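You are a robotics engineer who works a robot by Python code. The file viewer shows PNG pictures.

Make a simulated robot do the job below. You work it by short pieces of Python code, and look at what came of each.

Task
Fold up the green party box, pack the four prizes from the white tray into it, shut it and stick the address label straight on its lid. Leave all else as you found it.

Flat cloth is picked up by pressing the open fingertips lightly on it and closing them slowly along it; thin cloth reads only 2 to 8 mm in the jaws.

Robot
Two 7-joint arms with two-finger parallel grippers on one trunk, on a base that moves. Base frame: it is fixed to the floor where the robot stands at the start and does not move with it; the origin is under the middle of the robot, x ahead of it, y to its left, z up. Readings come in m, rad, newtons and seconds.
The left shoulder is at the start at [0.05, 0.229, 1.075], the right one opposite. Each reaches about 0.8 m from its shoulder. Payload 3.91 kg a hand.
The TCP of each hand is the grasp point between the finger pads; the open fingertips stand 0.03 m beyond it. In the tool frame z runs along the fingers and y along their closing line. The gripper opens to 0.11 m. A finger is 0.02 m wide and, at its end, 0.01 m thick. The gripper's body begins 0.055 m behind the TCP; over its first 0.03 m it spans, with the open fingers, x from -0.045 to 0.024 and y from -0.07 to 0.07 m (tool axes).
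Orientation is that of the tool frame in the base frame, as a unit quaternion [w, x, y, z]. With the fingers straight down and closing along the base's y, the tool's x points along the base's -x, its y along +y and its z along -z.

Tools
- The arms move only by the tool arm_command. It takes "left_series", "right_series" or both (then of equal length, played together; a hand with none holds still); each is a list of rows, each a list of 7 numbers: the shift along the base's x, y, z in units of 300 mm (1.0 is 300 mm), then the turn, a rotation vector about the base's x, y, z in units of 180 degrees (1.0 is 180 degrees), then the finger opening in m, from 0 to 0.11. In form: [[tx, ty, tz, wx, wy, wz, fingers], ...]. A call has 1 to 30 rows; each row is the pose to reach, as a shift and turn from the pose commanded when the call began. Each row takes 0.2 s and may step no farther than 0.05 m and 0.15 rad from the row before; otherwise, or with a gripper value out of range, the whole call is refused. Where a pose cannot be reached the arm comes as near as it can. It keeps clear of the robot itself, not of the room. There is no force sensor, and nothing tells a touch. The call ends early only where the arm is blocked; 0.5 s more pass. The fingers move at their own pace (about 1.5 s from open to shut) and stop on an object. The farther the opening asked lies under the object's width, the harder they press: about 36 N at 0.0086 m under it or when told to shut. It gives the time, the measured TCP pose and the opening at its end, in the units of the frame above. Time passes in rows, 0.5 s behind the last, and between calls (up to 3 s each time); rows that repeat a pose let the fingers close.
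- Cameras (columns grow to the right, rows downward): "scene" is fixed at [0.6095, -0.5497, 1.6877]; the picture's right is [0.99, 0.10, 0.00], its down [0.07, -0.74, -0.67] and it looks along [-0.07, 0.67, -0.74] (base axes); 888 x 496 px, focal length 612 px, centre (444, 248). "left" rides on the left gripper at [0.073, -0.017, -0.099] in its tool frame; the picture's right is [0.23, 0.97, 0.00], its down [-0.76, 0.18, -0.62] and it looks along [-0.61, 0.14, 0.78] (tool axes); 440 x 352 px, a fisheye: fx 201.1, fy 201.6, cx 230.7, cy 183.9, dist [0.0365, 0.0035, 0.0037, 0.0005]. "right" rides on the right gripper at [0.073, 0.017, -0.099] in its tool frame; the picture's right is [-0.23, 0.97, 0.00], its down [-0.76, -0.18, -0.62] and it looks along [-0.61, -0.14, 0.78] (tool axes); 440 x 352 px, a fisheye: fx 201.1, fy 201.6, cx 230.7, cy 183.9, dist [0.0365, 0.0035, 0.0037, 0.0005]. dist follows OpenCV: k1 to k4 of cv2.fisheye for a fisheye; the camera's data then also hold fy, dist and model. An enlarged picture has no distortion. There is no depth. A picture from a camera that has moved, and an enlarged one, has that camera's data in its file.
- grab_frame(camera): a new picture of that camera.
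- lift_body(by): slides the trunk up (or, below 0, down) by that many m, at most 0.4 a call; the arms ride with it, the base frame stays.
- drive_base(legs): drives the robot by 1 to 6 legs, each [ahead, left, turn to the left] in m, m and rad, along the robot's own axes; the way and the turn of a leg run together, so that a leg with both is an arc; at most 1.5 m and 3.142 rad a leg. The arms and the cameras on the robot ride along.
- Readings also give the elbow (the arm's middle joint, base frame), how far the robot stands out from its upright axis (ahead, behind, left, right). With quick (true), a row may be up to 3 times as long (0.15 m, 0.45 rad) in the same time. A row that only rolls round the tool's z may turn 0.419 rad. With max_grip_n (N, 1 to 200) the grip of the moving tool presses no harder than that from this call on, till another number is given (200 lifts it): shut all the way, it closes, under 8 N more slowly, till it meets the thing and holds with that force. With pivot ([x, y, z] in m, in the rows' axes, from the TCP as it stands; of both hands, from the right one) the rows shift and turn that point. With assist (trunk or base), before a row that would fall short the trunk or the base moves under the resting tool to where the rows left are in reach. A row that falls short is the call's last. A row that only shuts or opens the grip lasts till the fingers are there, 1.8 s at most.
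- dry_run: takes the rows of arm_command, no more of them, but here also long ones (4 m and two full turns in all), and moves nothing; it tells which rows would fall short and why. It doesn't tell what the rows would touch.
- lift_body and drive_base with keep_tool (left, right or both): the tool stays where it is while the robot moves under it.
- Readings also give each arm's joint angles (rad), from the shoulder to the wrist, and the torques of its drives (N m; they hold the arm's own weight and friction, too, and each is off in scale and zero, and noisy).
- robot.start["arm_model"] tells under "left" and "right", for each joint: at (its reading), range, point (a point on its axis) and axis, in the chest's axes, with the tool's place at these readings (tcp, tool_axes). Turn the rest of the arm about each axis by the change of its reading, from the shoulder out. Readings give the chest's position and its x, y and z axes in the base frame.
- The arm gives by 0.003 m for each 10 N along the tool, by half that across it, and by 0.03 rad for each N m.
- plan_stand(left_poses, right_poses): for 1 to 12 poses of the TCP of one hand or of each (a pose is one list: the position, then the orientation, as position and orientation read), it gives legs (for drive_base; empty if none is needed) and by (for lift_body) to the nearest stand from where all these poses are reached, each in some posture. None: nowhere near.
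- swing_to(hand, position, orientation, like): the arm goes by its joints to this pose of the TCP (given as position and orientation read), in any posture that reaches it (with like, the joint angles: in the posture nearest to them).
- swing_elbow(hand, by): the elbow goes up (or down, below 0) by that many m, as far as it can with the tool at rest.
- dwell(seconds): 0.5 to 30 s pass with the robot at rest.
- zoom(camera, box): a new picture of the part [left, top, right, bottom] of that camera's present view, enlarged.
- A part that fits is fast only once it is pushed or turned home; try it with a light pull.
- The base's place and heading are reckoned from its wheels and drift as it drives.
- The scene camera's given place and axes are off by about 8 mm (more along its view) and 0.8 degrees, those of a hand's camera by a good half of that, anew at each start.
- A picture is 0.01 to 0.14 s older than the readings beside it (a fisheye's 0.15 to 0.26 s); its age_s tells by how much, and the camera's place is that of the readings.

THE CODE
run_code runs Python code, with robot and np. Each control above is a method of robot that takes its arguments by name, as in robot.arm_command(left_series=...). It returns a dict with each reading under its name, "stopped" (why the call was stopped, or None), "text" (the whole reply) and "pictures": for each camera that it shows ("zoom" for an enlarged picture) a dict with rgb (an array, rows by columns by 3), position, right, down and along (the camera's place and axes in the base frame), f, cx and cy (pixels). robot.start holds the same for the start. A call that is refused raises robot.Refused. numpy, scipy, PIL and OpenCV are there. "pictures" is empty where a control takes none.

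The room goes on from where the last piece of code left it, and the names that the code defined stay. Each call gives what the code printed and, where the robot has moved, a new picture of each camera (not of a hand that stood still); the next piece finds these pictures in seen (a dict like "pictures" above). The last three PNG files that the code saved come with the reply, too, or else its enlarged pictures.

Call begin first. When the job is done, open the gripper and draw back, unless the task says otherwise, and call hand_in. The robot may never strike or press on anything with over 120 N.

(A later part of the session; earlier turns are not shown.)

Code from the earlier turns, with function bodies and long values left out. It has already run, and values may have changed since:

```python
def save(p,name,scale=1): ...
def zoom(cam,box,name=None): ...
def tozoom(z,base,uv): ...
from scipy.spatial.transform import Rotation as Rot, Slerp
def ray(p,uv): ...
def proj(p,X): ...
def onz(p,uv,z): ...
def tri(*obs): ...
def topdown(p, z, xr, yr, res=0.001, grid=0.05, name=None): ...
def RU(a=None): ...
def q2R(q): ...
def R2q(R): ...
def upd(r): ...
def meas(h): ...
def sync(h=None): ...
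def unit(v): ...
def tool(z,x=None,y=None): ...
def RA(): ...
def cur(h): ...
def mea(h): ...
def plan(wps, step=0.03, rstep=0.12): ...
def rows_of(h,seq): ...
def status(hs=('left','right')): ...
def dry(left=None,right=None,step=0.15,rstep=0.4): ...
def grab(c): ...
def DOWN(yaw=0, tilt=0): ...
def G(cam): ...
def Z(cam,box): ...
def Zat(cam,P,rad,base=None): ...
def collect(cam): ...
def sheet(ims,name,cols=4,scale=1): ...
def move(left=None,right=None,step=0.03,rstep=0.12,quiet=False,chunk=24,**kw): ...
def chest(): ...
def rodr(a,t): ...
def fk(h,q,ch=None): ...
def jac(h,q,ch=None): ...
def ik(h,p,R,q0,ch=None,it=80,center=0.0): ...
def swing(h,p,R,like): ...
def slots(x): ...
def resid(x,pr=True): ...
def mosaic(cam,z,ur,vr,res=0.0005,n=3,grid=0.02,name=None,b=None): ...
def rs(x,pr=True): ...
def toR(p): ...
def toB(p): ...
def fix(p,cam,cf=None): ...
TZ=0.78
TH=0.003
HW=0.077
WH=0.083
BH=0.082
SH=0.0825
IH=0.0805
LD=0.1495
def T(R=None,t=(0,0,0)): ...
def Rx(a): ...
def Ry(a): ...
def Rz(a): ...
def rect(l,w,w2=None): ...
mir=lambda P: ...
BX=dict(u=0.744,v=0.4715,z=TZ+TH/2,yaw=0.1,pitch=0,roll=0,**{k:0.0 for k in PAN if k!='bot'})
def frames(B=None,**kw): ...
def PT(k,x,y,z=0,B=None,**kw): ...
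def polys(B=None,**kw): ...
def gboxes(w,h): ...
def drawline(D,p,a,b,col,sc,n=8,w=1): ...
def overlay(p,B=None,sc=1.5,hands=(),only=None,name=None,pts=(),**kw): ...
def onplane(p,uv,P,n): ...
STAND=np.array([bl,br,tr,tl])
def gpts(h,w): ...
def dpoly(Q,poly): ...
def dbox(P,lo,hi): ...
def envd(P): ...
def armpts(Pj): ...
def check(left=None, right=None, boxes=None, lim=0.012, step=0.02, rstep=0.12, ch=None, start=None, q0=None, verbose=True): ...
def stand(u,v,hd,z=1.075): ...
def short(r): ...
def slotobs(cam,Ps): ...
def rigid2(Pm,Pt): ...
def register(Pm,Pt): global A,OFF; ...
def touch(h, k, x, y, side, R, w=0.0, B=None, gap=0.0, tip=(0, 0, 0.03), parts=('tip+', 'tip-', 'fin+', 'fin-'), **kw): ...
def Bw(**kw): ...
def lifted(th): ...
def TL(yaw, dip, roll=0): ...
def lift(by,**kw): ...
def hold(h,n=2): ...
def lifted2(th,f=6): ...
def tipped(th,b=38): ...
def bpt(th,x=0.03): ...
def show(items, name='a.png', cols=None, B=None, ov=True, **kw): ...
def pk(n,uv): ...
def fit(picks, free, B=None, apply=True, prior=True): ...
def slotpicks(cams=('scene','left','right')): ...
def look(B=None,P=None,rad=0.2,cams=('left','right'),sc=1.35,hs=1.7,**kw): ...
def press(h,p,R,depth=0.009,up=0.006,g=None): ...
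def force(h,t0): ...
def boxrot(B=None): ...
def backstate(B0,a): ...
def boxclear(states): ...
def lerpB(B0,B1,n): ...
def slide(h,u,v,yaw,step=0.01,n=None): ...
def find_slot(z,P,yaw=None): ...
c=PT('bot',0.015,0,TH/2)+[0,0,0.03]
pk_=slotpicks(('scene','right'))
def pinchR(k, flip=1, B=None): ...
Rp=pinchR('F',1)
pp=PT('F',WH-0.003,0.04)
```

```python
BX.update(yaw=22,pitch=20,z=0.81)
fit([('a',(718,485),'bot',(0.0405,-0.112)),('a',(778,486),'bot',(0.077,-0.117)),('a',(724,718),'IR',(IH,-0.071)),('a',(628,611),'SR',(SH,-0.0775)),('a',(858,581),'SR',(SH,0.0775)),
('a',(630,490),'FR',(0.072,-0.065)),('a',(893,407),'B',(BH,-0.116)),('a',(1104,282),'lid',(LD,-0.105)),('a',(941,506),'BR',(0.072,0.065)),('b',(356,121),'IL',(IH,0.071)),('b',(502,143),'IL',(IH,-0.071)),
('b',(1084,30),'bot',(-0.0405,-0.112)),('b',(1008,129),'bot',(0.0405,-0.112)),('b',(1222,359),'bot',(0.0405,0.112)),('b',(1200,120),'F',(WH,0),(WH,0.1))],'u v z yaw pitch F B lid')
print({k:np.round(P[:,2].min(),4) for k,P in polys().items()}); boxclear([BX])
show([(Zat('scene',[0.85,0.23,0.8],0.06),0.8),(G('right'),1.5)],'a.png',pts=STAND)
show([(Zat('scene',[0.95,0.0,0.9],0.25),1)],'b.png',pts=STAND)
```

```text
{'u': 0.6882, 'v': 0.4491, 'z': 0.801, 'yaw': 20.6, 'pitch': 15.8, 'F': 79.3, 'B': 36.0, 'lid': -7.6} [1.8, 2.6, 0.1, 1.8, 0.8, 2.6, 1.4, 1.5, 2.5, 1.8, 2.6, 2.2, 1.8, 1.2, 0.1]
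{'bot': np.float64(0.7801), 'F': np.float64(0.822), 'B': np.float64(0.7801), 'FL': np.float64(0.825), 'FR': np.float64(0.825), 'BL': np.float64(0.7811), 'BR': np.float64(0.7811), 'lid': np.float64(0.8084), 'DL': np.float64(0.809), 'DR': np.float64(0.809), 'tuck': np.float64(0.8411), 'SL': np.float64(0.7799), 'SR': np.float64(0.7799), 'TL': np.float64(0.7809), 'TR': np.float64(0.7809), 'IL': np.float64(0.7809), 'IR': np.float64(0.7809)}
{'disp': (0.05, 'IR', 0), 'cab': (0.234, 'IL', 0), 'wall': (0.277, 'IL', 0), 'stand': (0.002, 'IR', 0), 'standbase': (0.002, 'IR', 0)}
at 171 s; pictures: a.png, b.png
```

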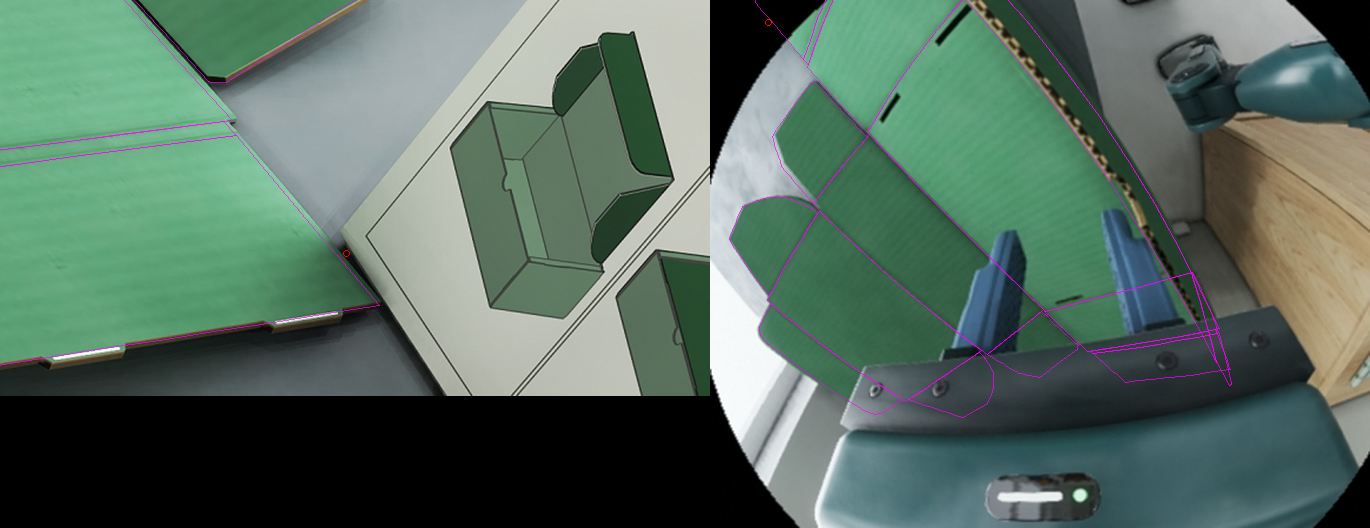

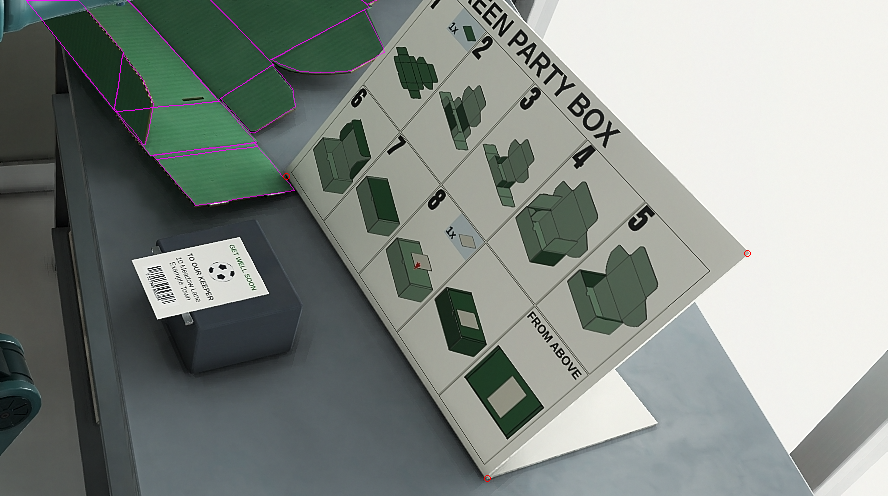

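```python
p=cur('right')[0]; da=Rz(20)@[1,0,0]
move(right=[(p+0.02*da+[0,0,0.01],None),(p+0.04*da+[0,0,0.04],None),(p+0.04*da+[0,0,0.10],None)],step=0.006); hold('right',2)
look(cams=('left','right'),rad=0.22)
```

```text
right pos [0.6941 0.4661 1.0013] err mm [ 0.1 -0.1 -0.1] rot err [-0.   0.4 -0.1] w 0.0404 q [ 1.68  0.08 -1.59  1.59  1.64 -1.57  0.27] elb [0.73 0.17 1.19]
right pos [0.6939 0.4662 1.0012] err mm [-0.1 -0.1 -0.2] rot err [-0.   0.4 -0.1] w 0.0404 q [ 1.68  0.08 -1.59  1.59  1.64 -1.57  0.27] elb [0.73 0.17 1.19]
at 176 s; pictures: scene, right, a.png, b.png
```

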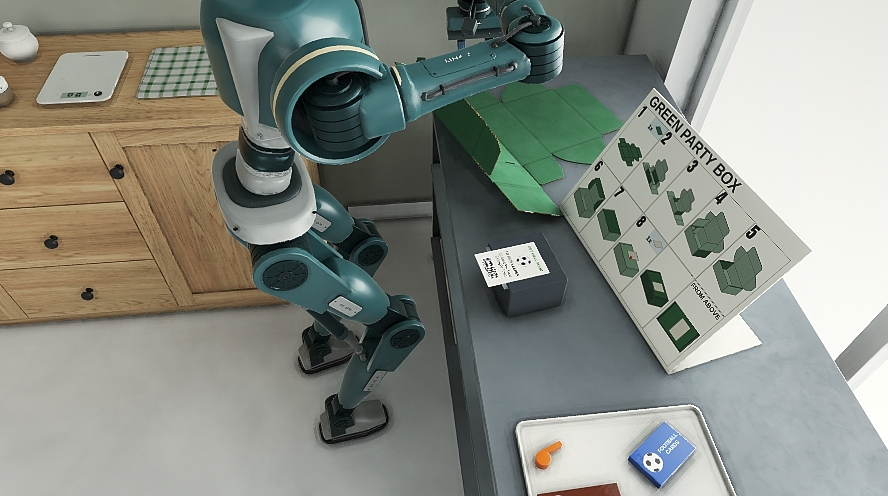

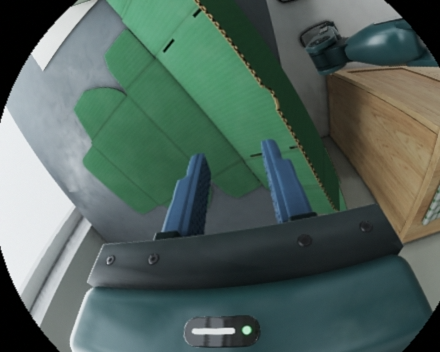

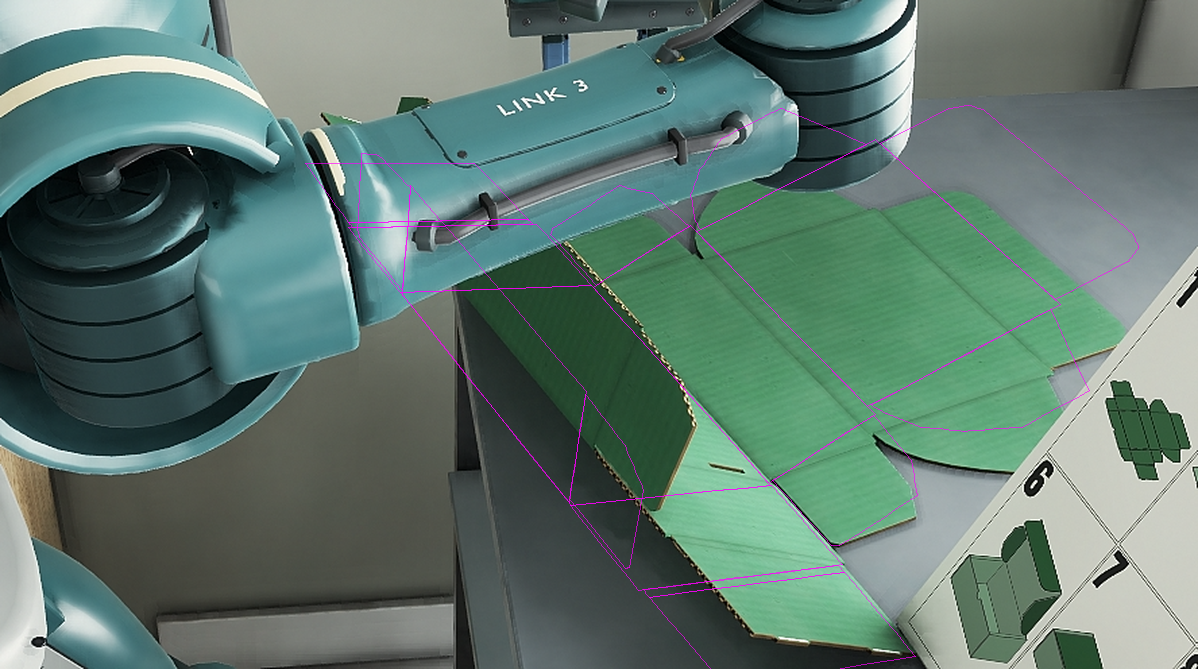

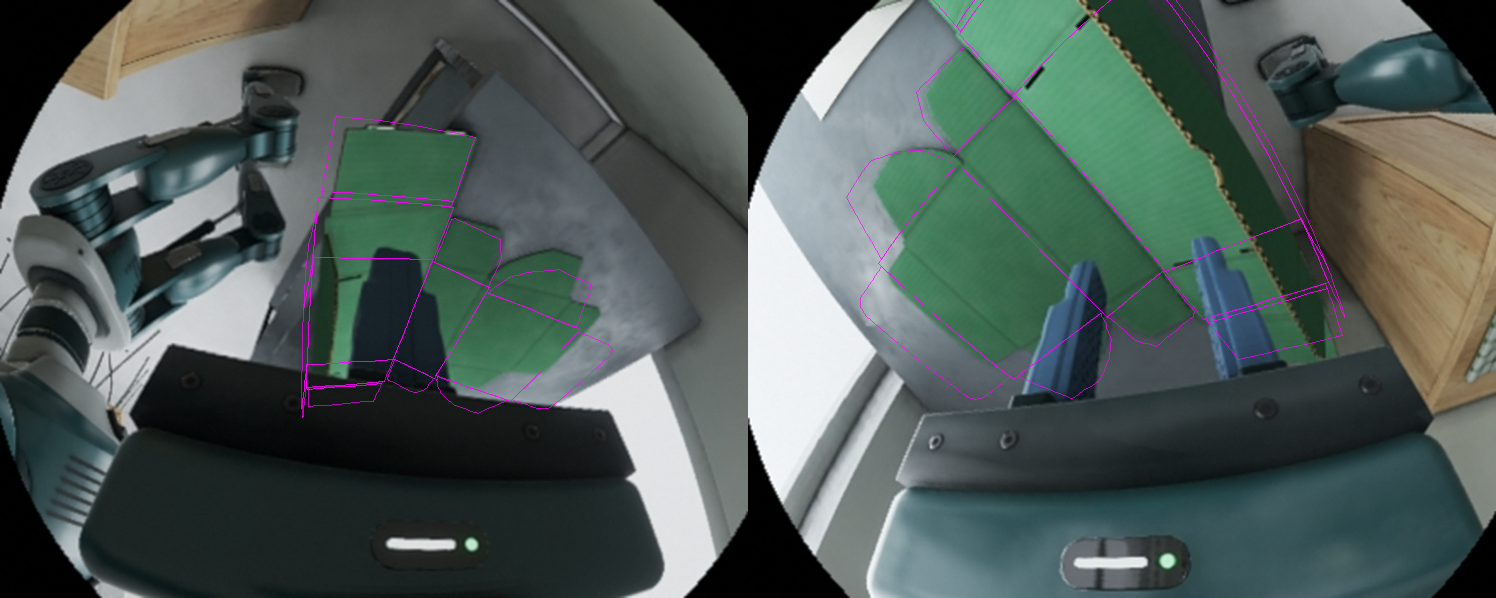

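```python
BX.update(pitch=33,z=0.823,u=0.698,v=0.453,F=87,lid=-3,B=35)
fit([('a',(727,468),'bot',(0.0405,-0.112)),('a',(775,482),'bot',(0.077,-0.117)),('a',(751,635),'IR',(IH,-0.071)),('a',(668,537),'SR',(SH,-0.0775)),
('a',(695,426),'FR',(0.072,-0.065)),('a',(876,436),'B',(BH,-0.116)),('a',(1052,372),'lid',(LD,-0.105)),('a',(914,519),'BR',(0.072,0.065)),('b',(345,129),'IL',(IH,0.071)),('b',(475,135),'IL',(IH,-0.071)),
('b',(1035,77),'bot',(0.0405,-0.112)),('b',(1182,262),'bot',(0.0405,0.112)),('b',(1140,72),'F',(WH,0),(WH,0.1)),('b',(1270,265),'F',(WH,0),(WH,0.1))],'u v z yaw pitch F B lid')
Rp=pinchR('F',1); pp=PT('F',WH-0.003,0.04); zt=Rp.apply([0,0,1]); print(zt,pp)
WR=[(pp-0.07*zt,Rp,0.04),(pp-0.04*zt,Rp)]
check(right=WR+[(pp,Rp)]); r=dry(right=WR+[(pp,Rp)])
```

```text
{'u': 0.6959, 'v': 0.4527, 'z': 0.8192, 'yaw': 20.6, 'pitch': 29.8, 'F': 79.4, 'B': 32.6, 'lid': -4.5} [1.5, 2.7, 2.2, 1.2, 1.8, 2.4, 1.5, 3.9, 0.9, 3.5, 1.7, 5.5, 1.0, 0.4]
[-0.3084 -0.1161 -0.9442] [0.6721 0.401  0.933 ]
clear
right end q [ 1.55  0.22 -1.7   1.61  1.87 -1.54 -0.29]
every row is in reach
at 176 s; pictures: scene
```

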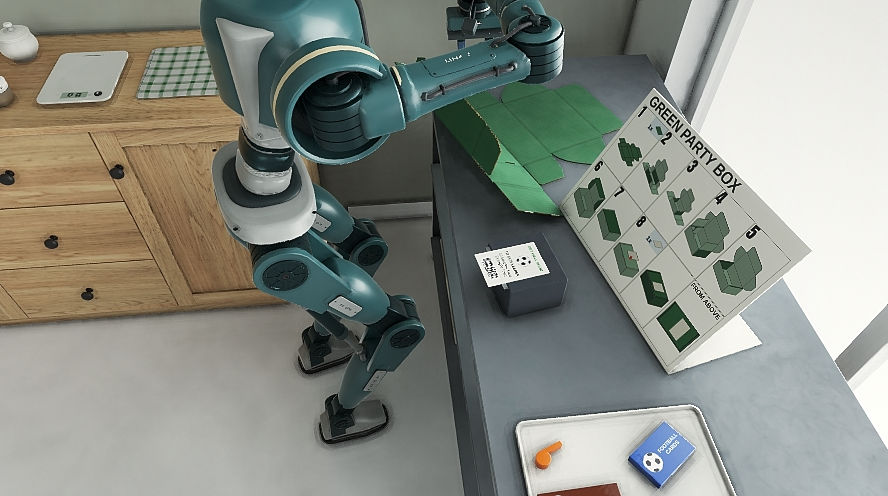

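```python
move(right=WR); hold('right',2)
show([(G('right'),1.8),(Zat('right',pp,0.06),1.4)],'a.png',pts=[pp])
```

```text
right pos [0.6844 0.4045 0.9734] err mm [-0.1 -1.2  2.6] rot err [ 0.1 -0.1  0.1] w 0.0404 q [ 1.52  0.22 -1.52  1.57  1.84 -1.7  -0.28] elb [0.74 0.13 1.14]
right pos [0.6844 0.4048 0.9734] err mm [-0.1 -0.9  2.6] rot err [ 0.1 -0.1  0.1] w 0.0404 q [ 1.52  0.22 -1.52  1.57  1.84 -1.7  -0.28] elb [0.74 0.13 1.14]
at 178 s; pictures: scene, right, a.png
```

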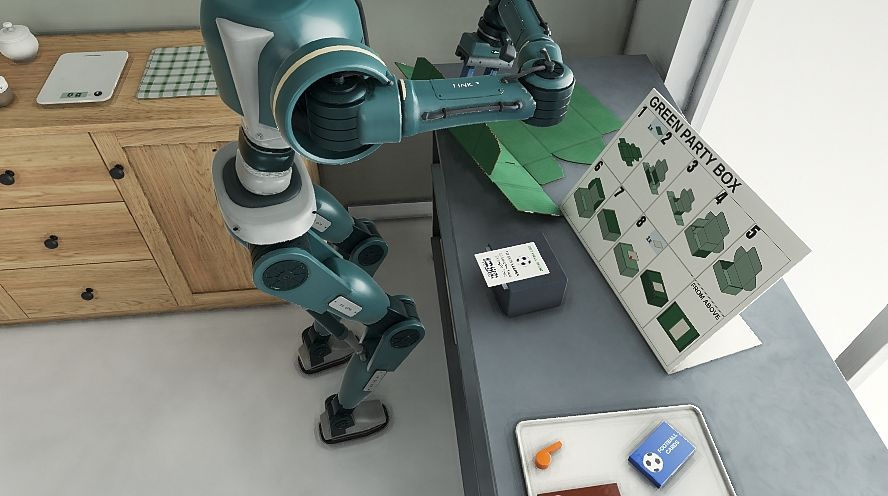

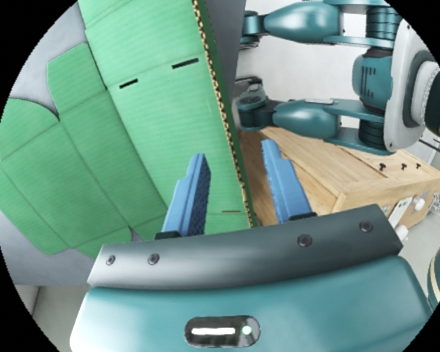

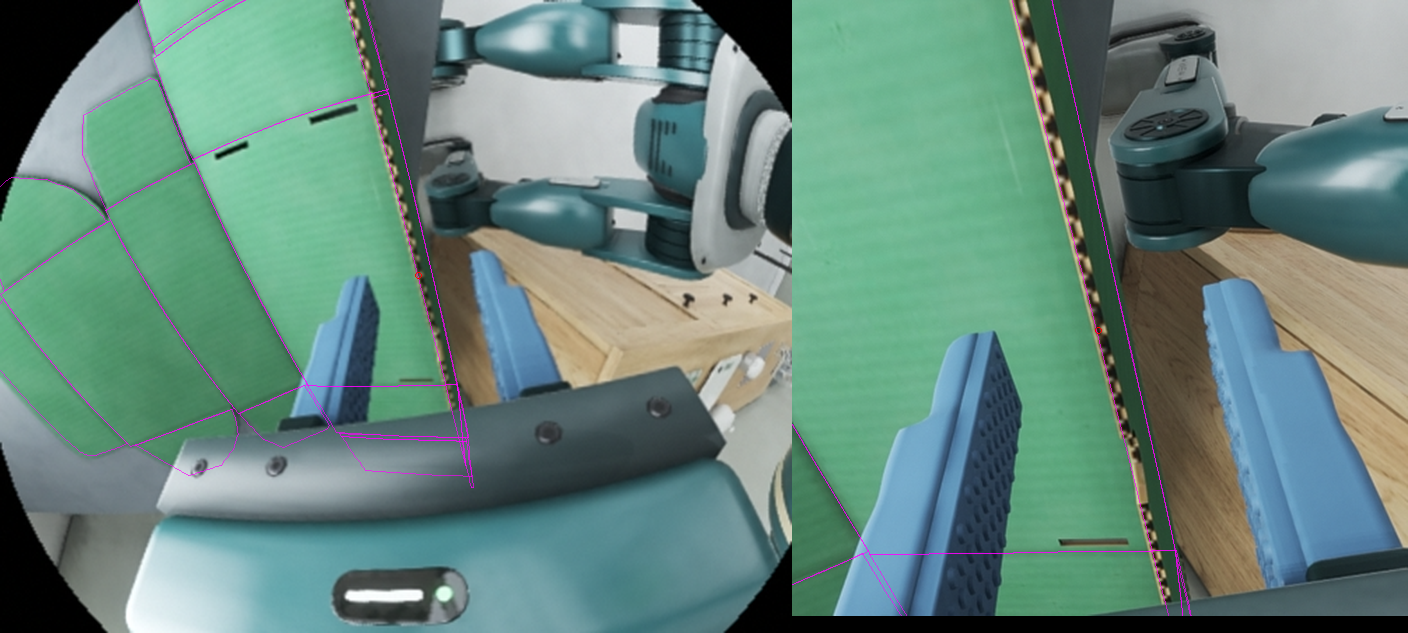

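```python
def carry_wps(h,k,states):
    p,R=cur(h); rel=np.linalg.inv(frames()[k])@T(R.as_matrix(),p); W=[]
    for B in states:
        M=frames(B)[k]@rel; W.append((M[:3,3],Rot.from_matrix(M[:3,:3])))
    return W
def setg(h,g,n=1,**kw): move(**{h:[(None,None,g)]*n},**kw)
move(right=[(pp,Rp)],step=0.012); setg('right',0.0,2)
hb=PT('B',0,0)
def tipstate(hb,yaw,pitch,**kw):
    d=Rz(yaw)@Ry(pitch)@[HW,0,0]; return Bw(u=hb[0]-d[0],v=hb[1]-d[1],z=TZ+TH/2-d[2],yaw=yaw,pitch=pitch,**kw)
h2=hb+[-0.005,0.045,0]
sts=[tipstate(h2,20.6,BX['pitch'])]+[tipstate(h2+np.array([0.02,0.02,0])*(1-p_/30),20.6,p_) for p_ in (24,18,12,6,0)]
boxclear(sts); W=carry_wps('right','F',sts); r=dry(right=W)
move(right=W,step=0.008); BX.update(sts[-1]); hold('right',1)
look(cams=('left','right'),rad=0.22)
```

```text
right pos [0.6713 0.4011 0.9341] err mm [-0.8  0.   1.1] rot err [ 0.1 -0.1  0.1] w 0.0404 q [ 1.46  0.23 -1.58  1.62  1.78 -1.63 -0.27] elb [0.74 0.12 1.12]
right pos [0.6712 0.401  0.9341] err mm [-1.  -0.1  1.1] rot err [-0.   0.  -0.1] w 0.0028 q [ 1.46  0.23 -1.58  1.62  1.78 -1.63 -0.27] elb [0.74 0.12 1.12]
{'disp': (0.101, 'IR', 0), 'cab': (0.239, 'IL', 3), 'wall': (0.211, 'IL', 5), 'stand': (0.022, 'IR', 0), 'standbase': (0.022, 'IR', 0)}
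every row is in reach
right pos [0.6298 0.4446 0.8637] err mm [0.3 0.2 3.6] rot err [-0.   0.2  0.1] w 0.0028 q [ 1.47  0.07 -1.83  1.86  1.21 -1.38  0.2 ] elb [0.73 0.17 1.12]
right pos [0.6298 0.4445 0.8634] err mm [0.3 0.1 3.3] rot err [-0.   0.2  0.1] w 0.0028 q [ 1.47  0.07 -1.83  1.86  1.21 -1.38  0.2 ] elb [0.73 0.17 1.12]
at 185 s; pictures: scene, right, a.png, b.png
```

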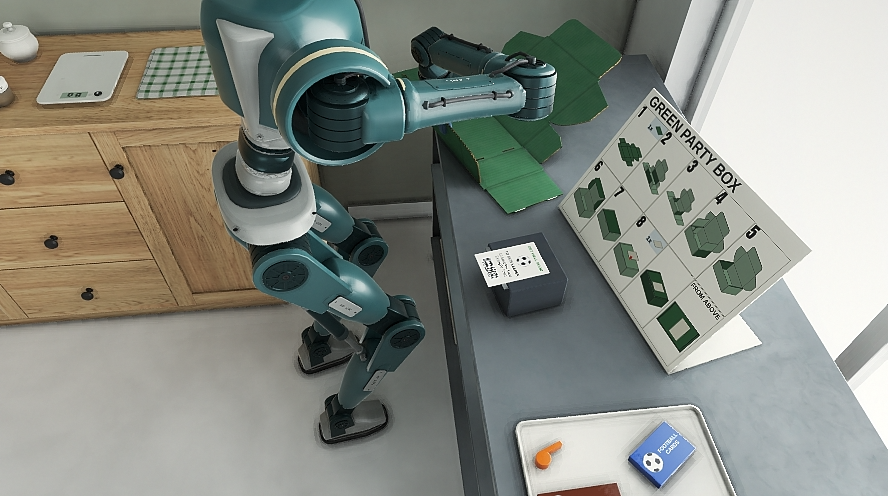

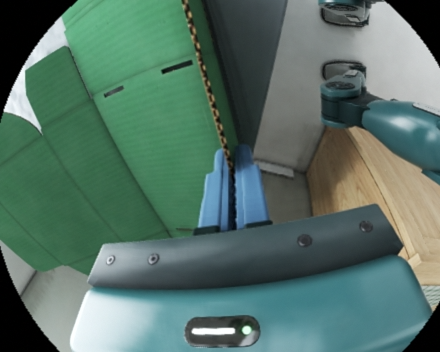

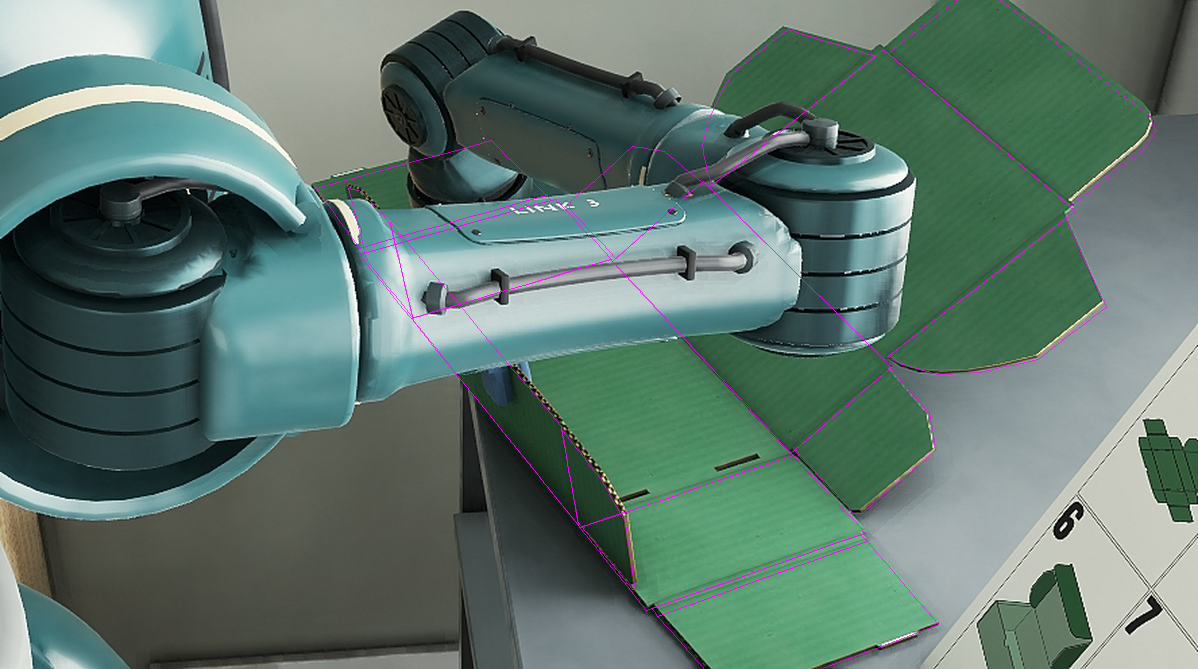

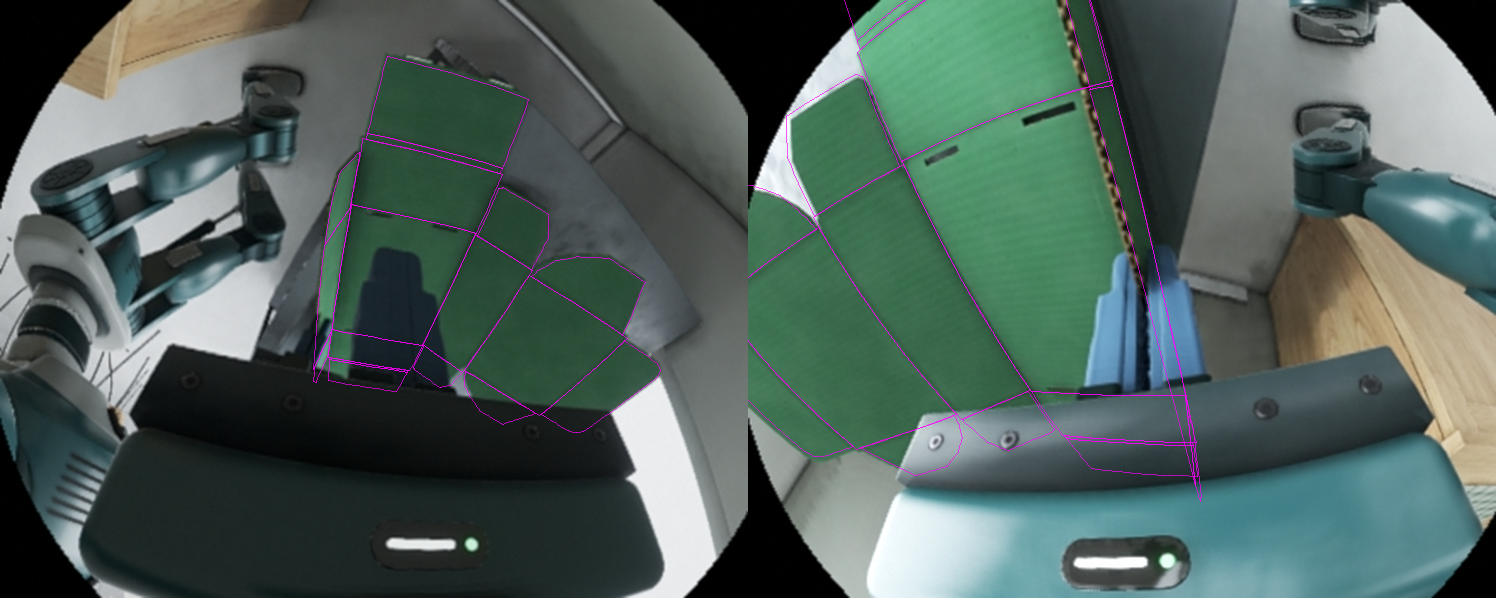

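```python
B1=Bw(u=0.71,v=0.535,yaw=30); B2=Bw(u=0.72,v=0.535,yaw=80)
sts=lerpB(BX,B1,4)[1:]+lerpB(B1,B2,13)[1:]
boxclear(sts); W=[(p+[0,0,0.001],R) for p,R in carry_wps('right','F',sts)]; W.append((W[-1][0]-[0,0,0.002],W[-1][1]))
check(right=W,boxes=sts+[sts[-1]],lim=0.02); r=dry(right=W)
move(right=W,step=0.01,rstep=0.08); BX.update(sts[-1]); hold('right',1)
pk_=slotpicks(); 
if len(pk_)>1: fit(pk_,'u v yaw')
look(cams=('left','right'),rad=0.22)
```

```text
{'disp': (0.123, 'IR', 0), 'cab': (0.138, 'IL', 10), 'wall': (0.13, 'tuck', 13), 'stand': (0.04, 'IR', 0), 'standbase': (0.04, 'IR', 0)}
R.tip+-F -1@0; R.tip--F -1@0; R.fin+-F -1@7; R.fin--F -1@7
right end q [ 1.31  0.28 -1.6   1.61  1.28 -1.3  -1.35]
every row is in reach
right pos [0.7444 0.4391 0.8596] err mm [0.9 1.4 0.5] rot err [0.1 0.  0.1] w 0.0028 q [ 1.5   0.25 -1.84  1.6   1.44 -1.11 -1.3 ] elb [0.74 0.12 1.13]
right pos [0.7442 0.4391 0.8595] err mm [0.7 1.4 0.4] rot err [-0.1 -0.1 -0. ] w 0.0028 q [ 1.5   0.25 -1.84  1.6   1.44 -1.11 -1.3 ] elb [0.74 0.12 1.13]
left 0; left 1; left 2; right 2; right 3; {'u': 0.7179, 'v': 0.5356, 'yaw': 79.4} [1.2, 0.6, 3.9, 2.1, 3.0]
at 189 s; pictures: scene, right, a.png, b.png
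```

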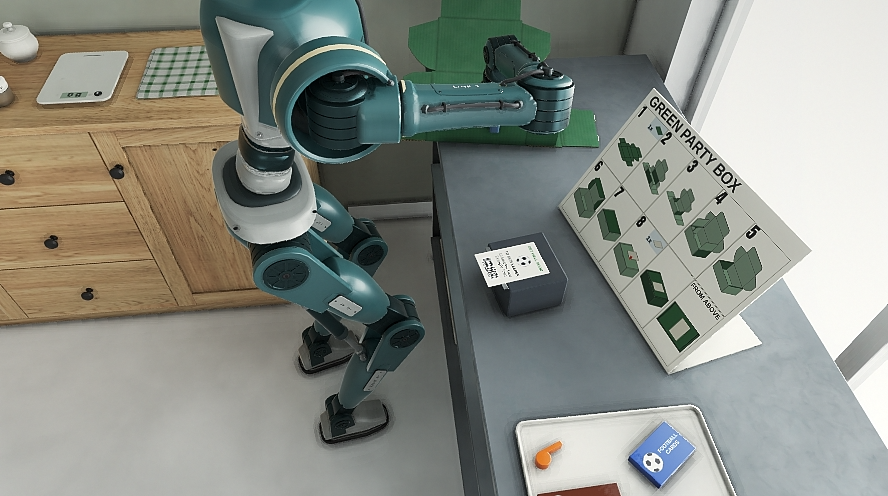

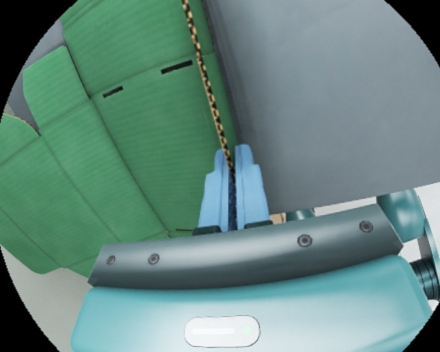

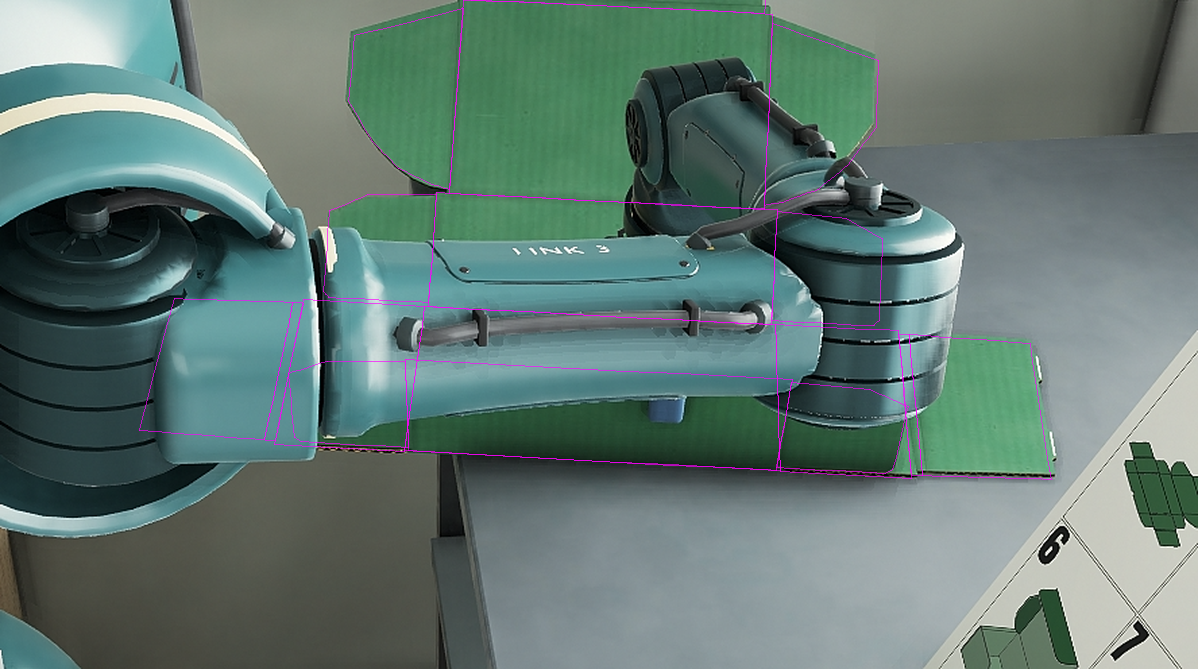

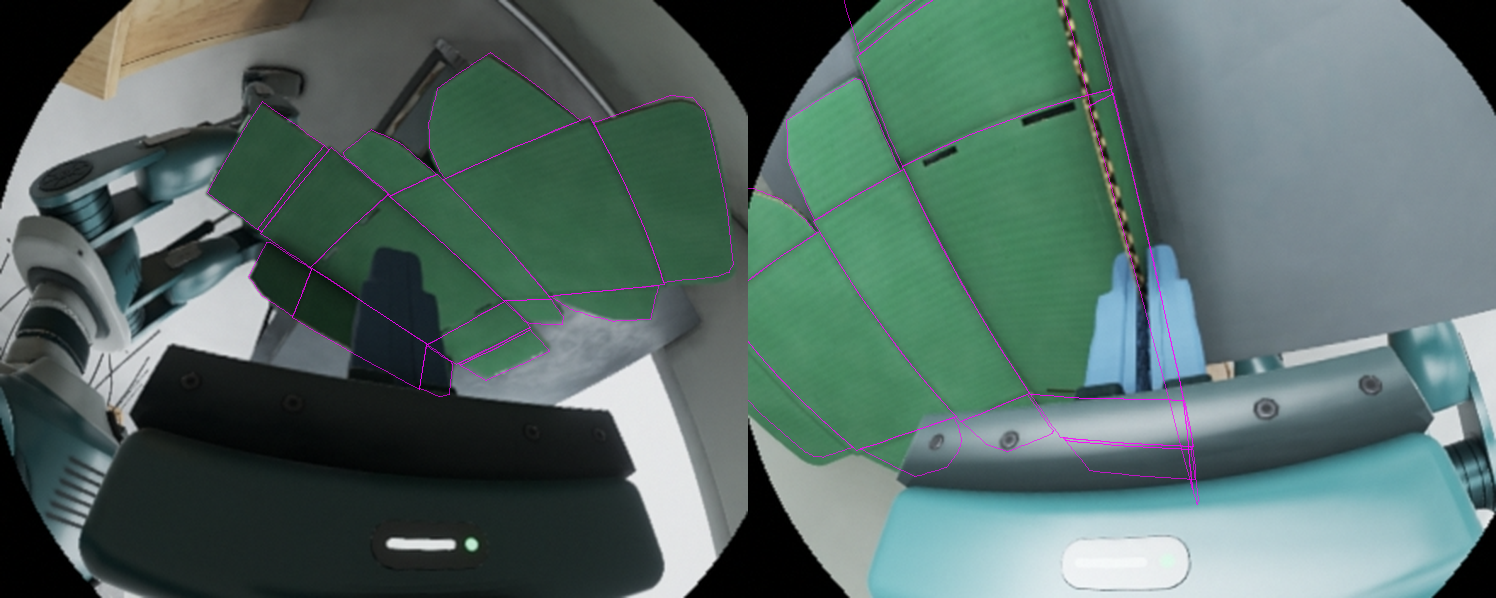

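```python
ba=[33,40,50,60,75,90,105,118,130]; dips=[8,9,11,14,18,22,25,27,28]
Rs=[TL(BX['yaw']-90-20,d,0) for d in dips]
def bst(a): return dict(BX,B=a,lid=(-4 if a<95 else -(a-91)))
P=[touch('left','B',0.068,0.106,-1,R,B=bst(a)) for a,R in zip(ba,Rs)]
z0=Rs[0].apply([0,0,1]); n0=frames()['B'][:3,2]
WA=[([0.54,0.76,0.96],DOWN(-110,0)*Rot.from_euler('x',0),0.0),(P[0]-0.11*z0+[0,0,0.10],TL(-40,35,0)),(P[0]-0.11*z0-0.008*n0,Rs[0]),(P[0]-0.008*n0,Rs[0])]
WB=[(p,R) for p,R in zip(P,Rs)]
Rh=DOWN(BX['yaw']); phh=PT('bot',-0.04,0.0,TH/2)+[0,0,0.03]
print(np.array(P))
check(left=WA,lim=0.02); r=dry(left=WA+WB)
check(left=WB,boxes=[bst(a) for a in ba],start={'left':(P[0],Rs[0],0),'right':(phh,Rh,0.09)},q0={'left':[0.3,1.4,-1.4,2.0,-1.5,-0.6,0.5],'right':[1.27,-0.03,-1.7,1.35,1.29,-1.4,0.31]},lim=0.012)
```

```text
[[0.6144 0.7101 0.81  ]
 [0.6138 0.7069 0.8181]
 [0.6128 0.7005 0.8293]
 [0.6116 0.692  0.84  ]
 [0.6091 0.676  0.8528]
 [0.6062 0.657  0.8607]
 [0.6033 0.6383 0.8628]
 [0.6011 0.624  0.8611]
 [0.5989 0.6112 0.8561]]
R.tip+-F -1@0; R.tip--F -1@0; R.fin+-F -1@0; R.fin--F -1@0; L.body-DL -0@3; L.fin+-BL 4@3; L.fin--table 7@3; L.tip+-B 8@3; L.tip+-BL 8@3; L.tip--table 9@3; L.fin+-DL 10@3; L.car+-DL 13@3; L.tip+-lid 15@3; L.fin+-B 15@3; L.tip+-DL 16@3; L.tip--B 16@3; L.tip--BL 17@3; L.fin--BL 17@3; L.pod-BL 17@3; L.car+-BL 18@3; L.body-BL 19@3; L.tip+-table 19@3
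left wp2 ik err 0.016 q [ 2.63  2.57 -2.5   1.74  1.98 -1.3  -3.  ]
left wp2 ik err 0.040 q [ 2.66  2.57 -2.52  1.66  2.02 -1.31 -3.  ]
left wp3 ik err 0.146 q [ 2.84  2.57 -2.57  1.68  1.91 -1.11 -3.  ]
left end q [ 2.84  2.57 -2.57  1.68  1.91 -1.11 -3.  ]
left hand would fall short: row 7, 8, 9, 10, 11, 12, 13, 14, 15, 16, 17 (row 7: joint 2, 7 at its end (1 is at the shoulder); short by 0.046 m and 0.227 rad; another posture of the arm reaches the last pose; with assist the robot looks for a place from which the rows are in reach)
L.body-DL -1@2; L.fin+-BL -1@0; L.tip+-B -0@4; R.tip+-bot -0@0; R.tip--bot -0@0; L.tip--B -0@7; L.tip+-BL 1@0; L.tip--BL 1@8; R.j6-tuck 2@8; L.tip+-lid 3@6; L.fin+-DL 3@4; L.tip+-DL 5@6; L.pod-DL 5@8; R.j6-lid 5@8; L.car+-DL 7@0; L.tip--lid 9@8; L.fin--BL 9@5; L.tip--DL 10@8
left end q [ 0.52  1.47 -1.35  2.22 -1.29 -0.13  0.7 ]
at 189 s; pictures: scene
```

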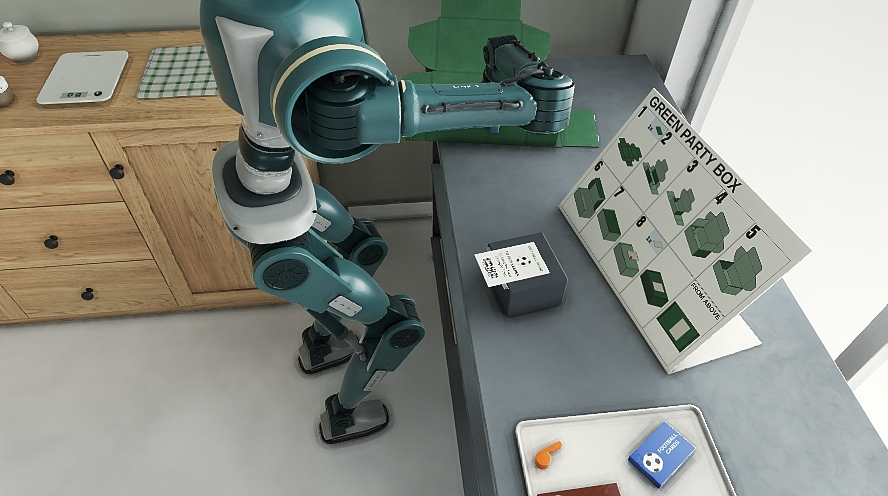

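```python
Rs=[TL(BX['yaw']-90-16,d,0) for d in [6,7,9,12,17,22,25,27,28]]
P=[touch('left','B',0.068,0.113,-1,R,B=bst(a)) for a,R in zip(ba,Rs)]
z0=Rs[0].apply([0,0,1]); WB=[(p,R) for p,R in zip(P,Rs)]
WA=[([0.57,0.64,0.95],DOWN(-90,0),0.0),([0.55,0.64,0.88],TL(-30,40,0)),([0.55,0.65,0.87],TL(-20,15,0)),(P[0]-0.115*z0+[0,-0.03,0.04],Rs[0]),(P[0]-0.115*z0-0.006*n0,Rs[0]),(P[0]-0.006*n0,Rs[0])]
check(left=WA,lim=0.02); r=dry(left=WA+WB)
res=check(left=WB,boxes=[bst(a) for a in ba],start={'left':(P[0],Rs[0],0),'right':(phh,Rh,0.09)},q0={'left':[0.3,1.4,-1.4,2.0,-1.5,-0.6,0.5],'right':[1.27,-0.03,-1.7,1.35,1.29,-1.4,0.31]},lim=0.008)
```

```text
R.tip+-F -1@0; R.tip--F -1@0; R.fin+-F -1@0; R.fin--F -1@0; L.fin+-BL 1@5; L.j6-cab 3@4; L.tip+-B 6@5; L.tip+-BL 6@5; L.body-DL 7@5; L.tip--table 11@5; L.fin+-DL 11@5; L.fin--table 12@5; L.tip+-lid 14@5; L.tip--B 14@5; L.tip--BL 14@5; L.fin--BL 15@5; L.tip+-DL 15@5; L.car+-BL 16@5; L.body-BL 17@5; L.car+-DL 18@5; L.car--BL 20@5
left wp2 ik err 0.024 q [ 1.79  1.84 -2.57  2.31  0.62  0.05 -1.32]
left wp2 ik err 0.024 q [ 1.79  1.84 -2.57  2.31  0.62  0.05 -1.32]
left end q [ 0.22  1.29 -1.18  1.63  0.73  0.8  -1.36]
every row is in reach
L.tip--BL -1@7; L.body-DL -1@3; L.fin+-BL -1@0; L.tip+-B -0@4; R.tip+-bot -0@0; R.tip--bot -0@0; L.tip--B 0@6; L.tip+-BL 0@6; R.j6-tuck 2@8; L.tip+-lid 4@6; L.tip+-DL 4@7; L.fin+-DL 4@5; R.j6-lid 5@8; L.fin--BL 6@8
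left end q [ 0.41  1.48 -1.3   2.26 -1.02 -0.23  0.43]
at 189 s; pictures: scene
```

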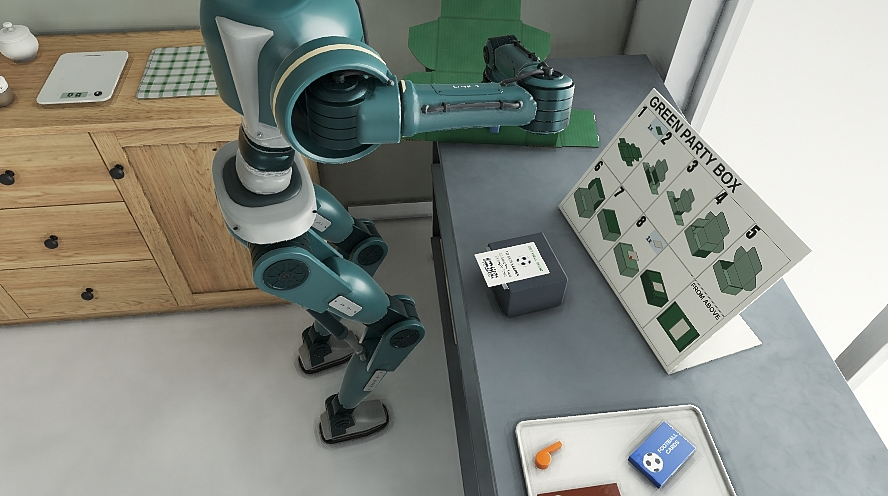

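```python
WA[3]=(P[0]-0.10*z0+[0,-0.02,0.05],Rs[0]); WA[4]=(P[0]-0.095*z0-0.006*n0,Rs[0])
res=check(left=WA[:5],lim=0.02)
move(left=WA[:3],step=0.025); move(left=WA[3:5],step=0.015); hold('left',1)
look(cams=('left',),hs=2.2,rad=0,hands=['left'])
```

```text
R.tip+-F -1@0; R.tip--F -1@0; R.fin+-F -1@0; R.fin--F -1@0; L.j6-cab 15@4
left wp2 ik err 0.024 q [ 1.79  1.84 -2.57  2.31  0.62  0.05 -1.32]
left wp2 ik err 0.024 q [ 1.79  1.84 -2.57  2.31  0.62  0.05 -1.32]
left end q [ 0.24  1.47 -1.42  1.61  0.79  1.08 -1.4 ]
left pos [0.5481 0.6496 0.871 ] err mm [-1.9 -0.4  1. ] rot err [-0.2 -0.   0.1] w 0.0 q [ 1.5   1.64 -2.58  2.22  1.3   0.59 -1.98] elb [0.21 0.82 1.14]
left pos [0.5208 0.7549 0.8161] err mm [-1.8 -0.2  2.3] rot err [ 0.3 -0.   0.1] w 0.0 q [ 1.17  1.47 -2.42  1.64  0.9   1.14 -1.46] elb [0.26 0.84 1.12]
left pos [0.5206 0.7549 0.8158] err mm [-1.9 -0.3  2. ] rot err [0.3 0.  0.1] w 0.0 q [ 1.17  1.47 -2.42  1.64  0.91  1.14 -1.46] elb [0.26 0.84 1.12]
at 197 s; pictures: scene, left, b.png
```

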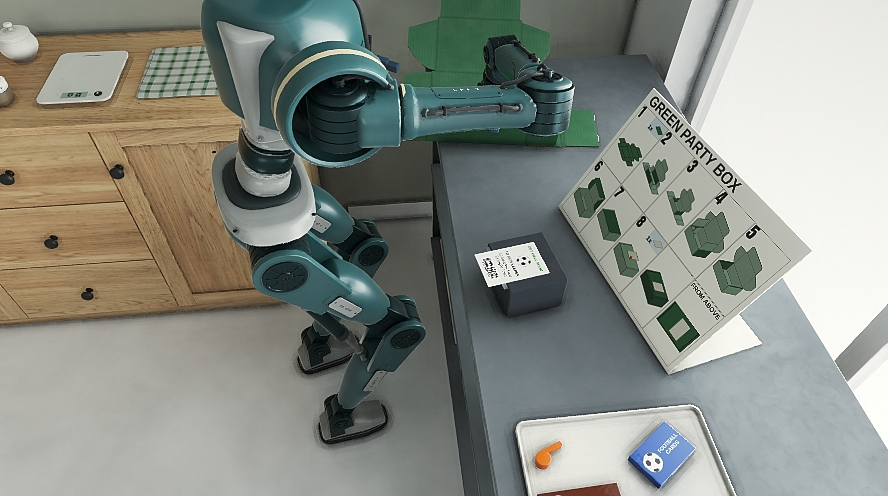

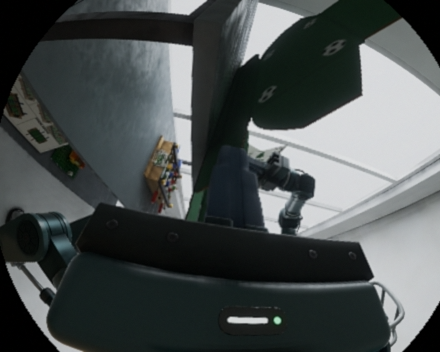

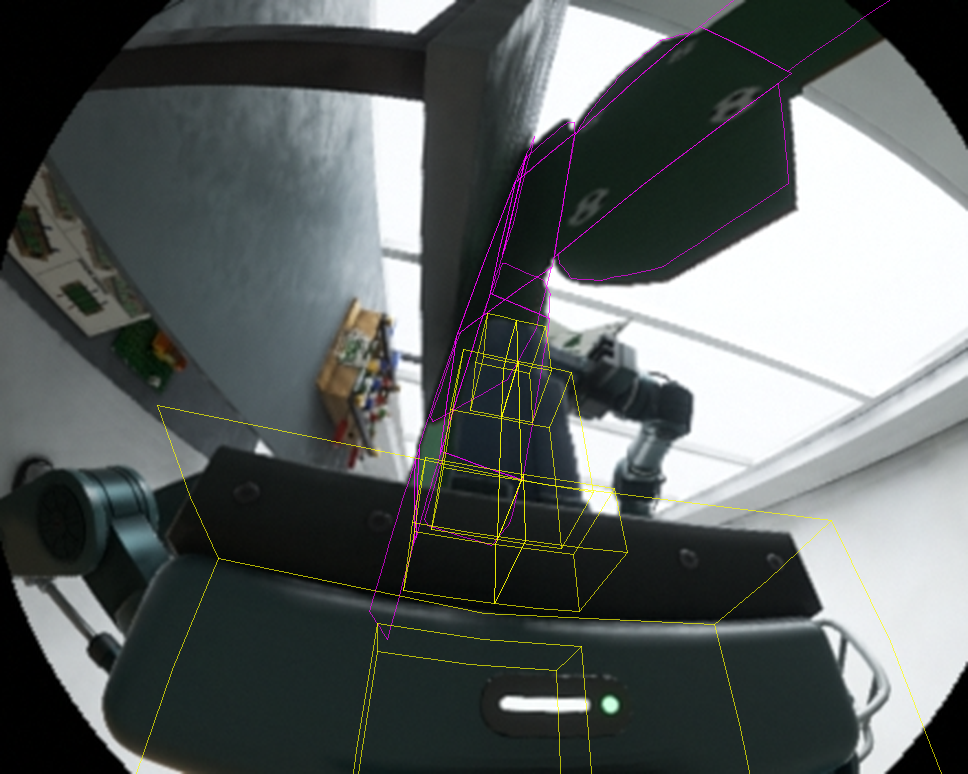

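```python
move(left=[WA[5],WB[0]],step=0.01)
setg('right',0.03,1)
p,R=cur('right'); move(right=[(p-0.075*R.apply([0,0,1]),R)],step=0.015); hold('right',1)
look(cams=('left','right'),rad=0)
```

```text
left pos [0.6057 0.7091 0.8099] err mm [-0.7 -0.6  1. ] rot err [0.3 0.  0.1] w 0.0 q [ 1.05  1.32 -2.17  1.69  1.04  0.93 -1.55] elb [0.3  0.84 1.1 ]
right pos [0.7441 0.4393 0.8594] err mm [0.7 1.6 0.3] rot err [-0.   0.   0.1] w 0.0304 q [ 1.52  0.25 -1.83  1.61  1.46 -1.12 -1.31] elb [0.74 0.12 1.13]
right pos [0.7385 0.4239 0.9343] err mm [-2.6 -0.2  1.5] rot err [-0.1  0.   0.2] w 0.0304 q [ 1.65  0.33 -1.75  1.72  1.57 -1.23 -1.3 ] elb [0.74 0.09 1.17]
right pos [0.7387 0.4238 0.9341] err mm [-2.4 -0.3  1.3] rot err [-0.   0.   0.1] w 0.0304 q [ 1.65  0.33 -1.75  1.72  1.57 -1.23 -1.3 ] elb [0.74 0.09 1.17]
at 202 s; pictures: scene, right, left, b.png
```

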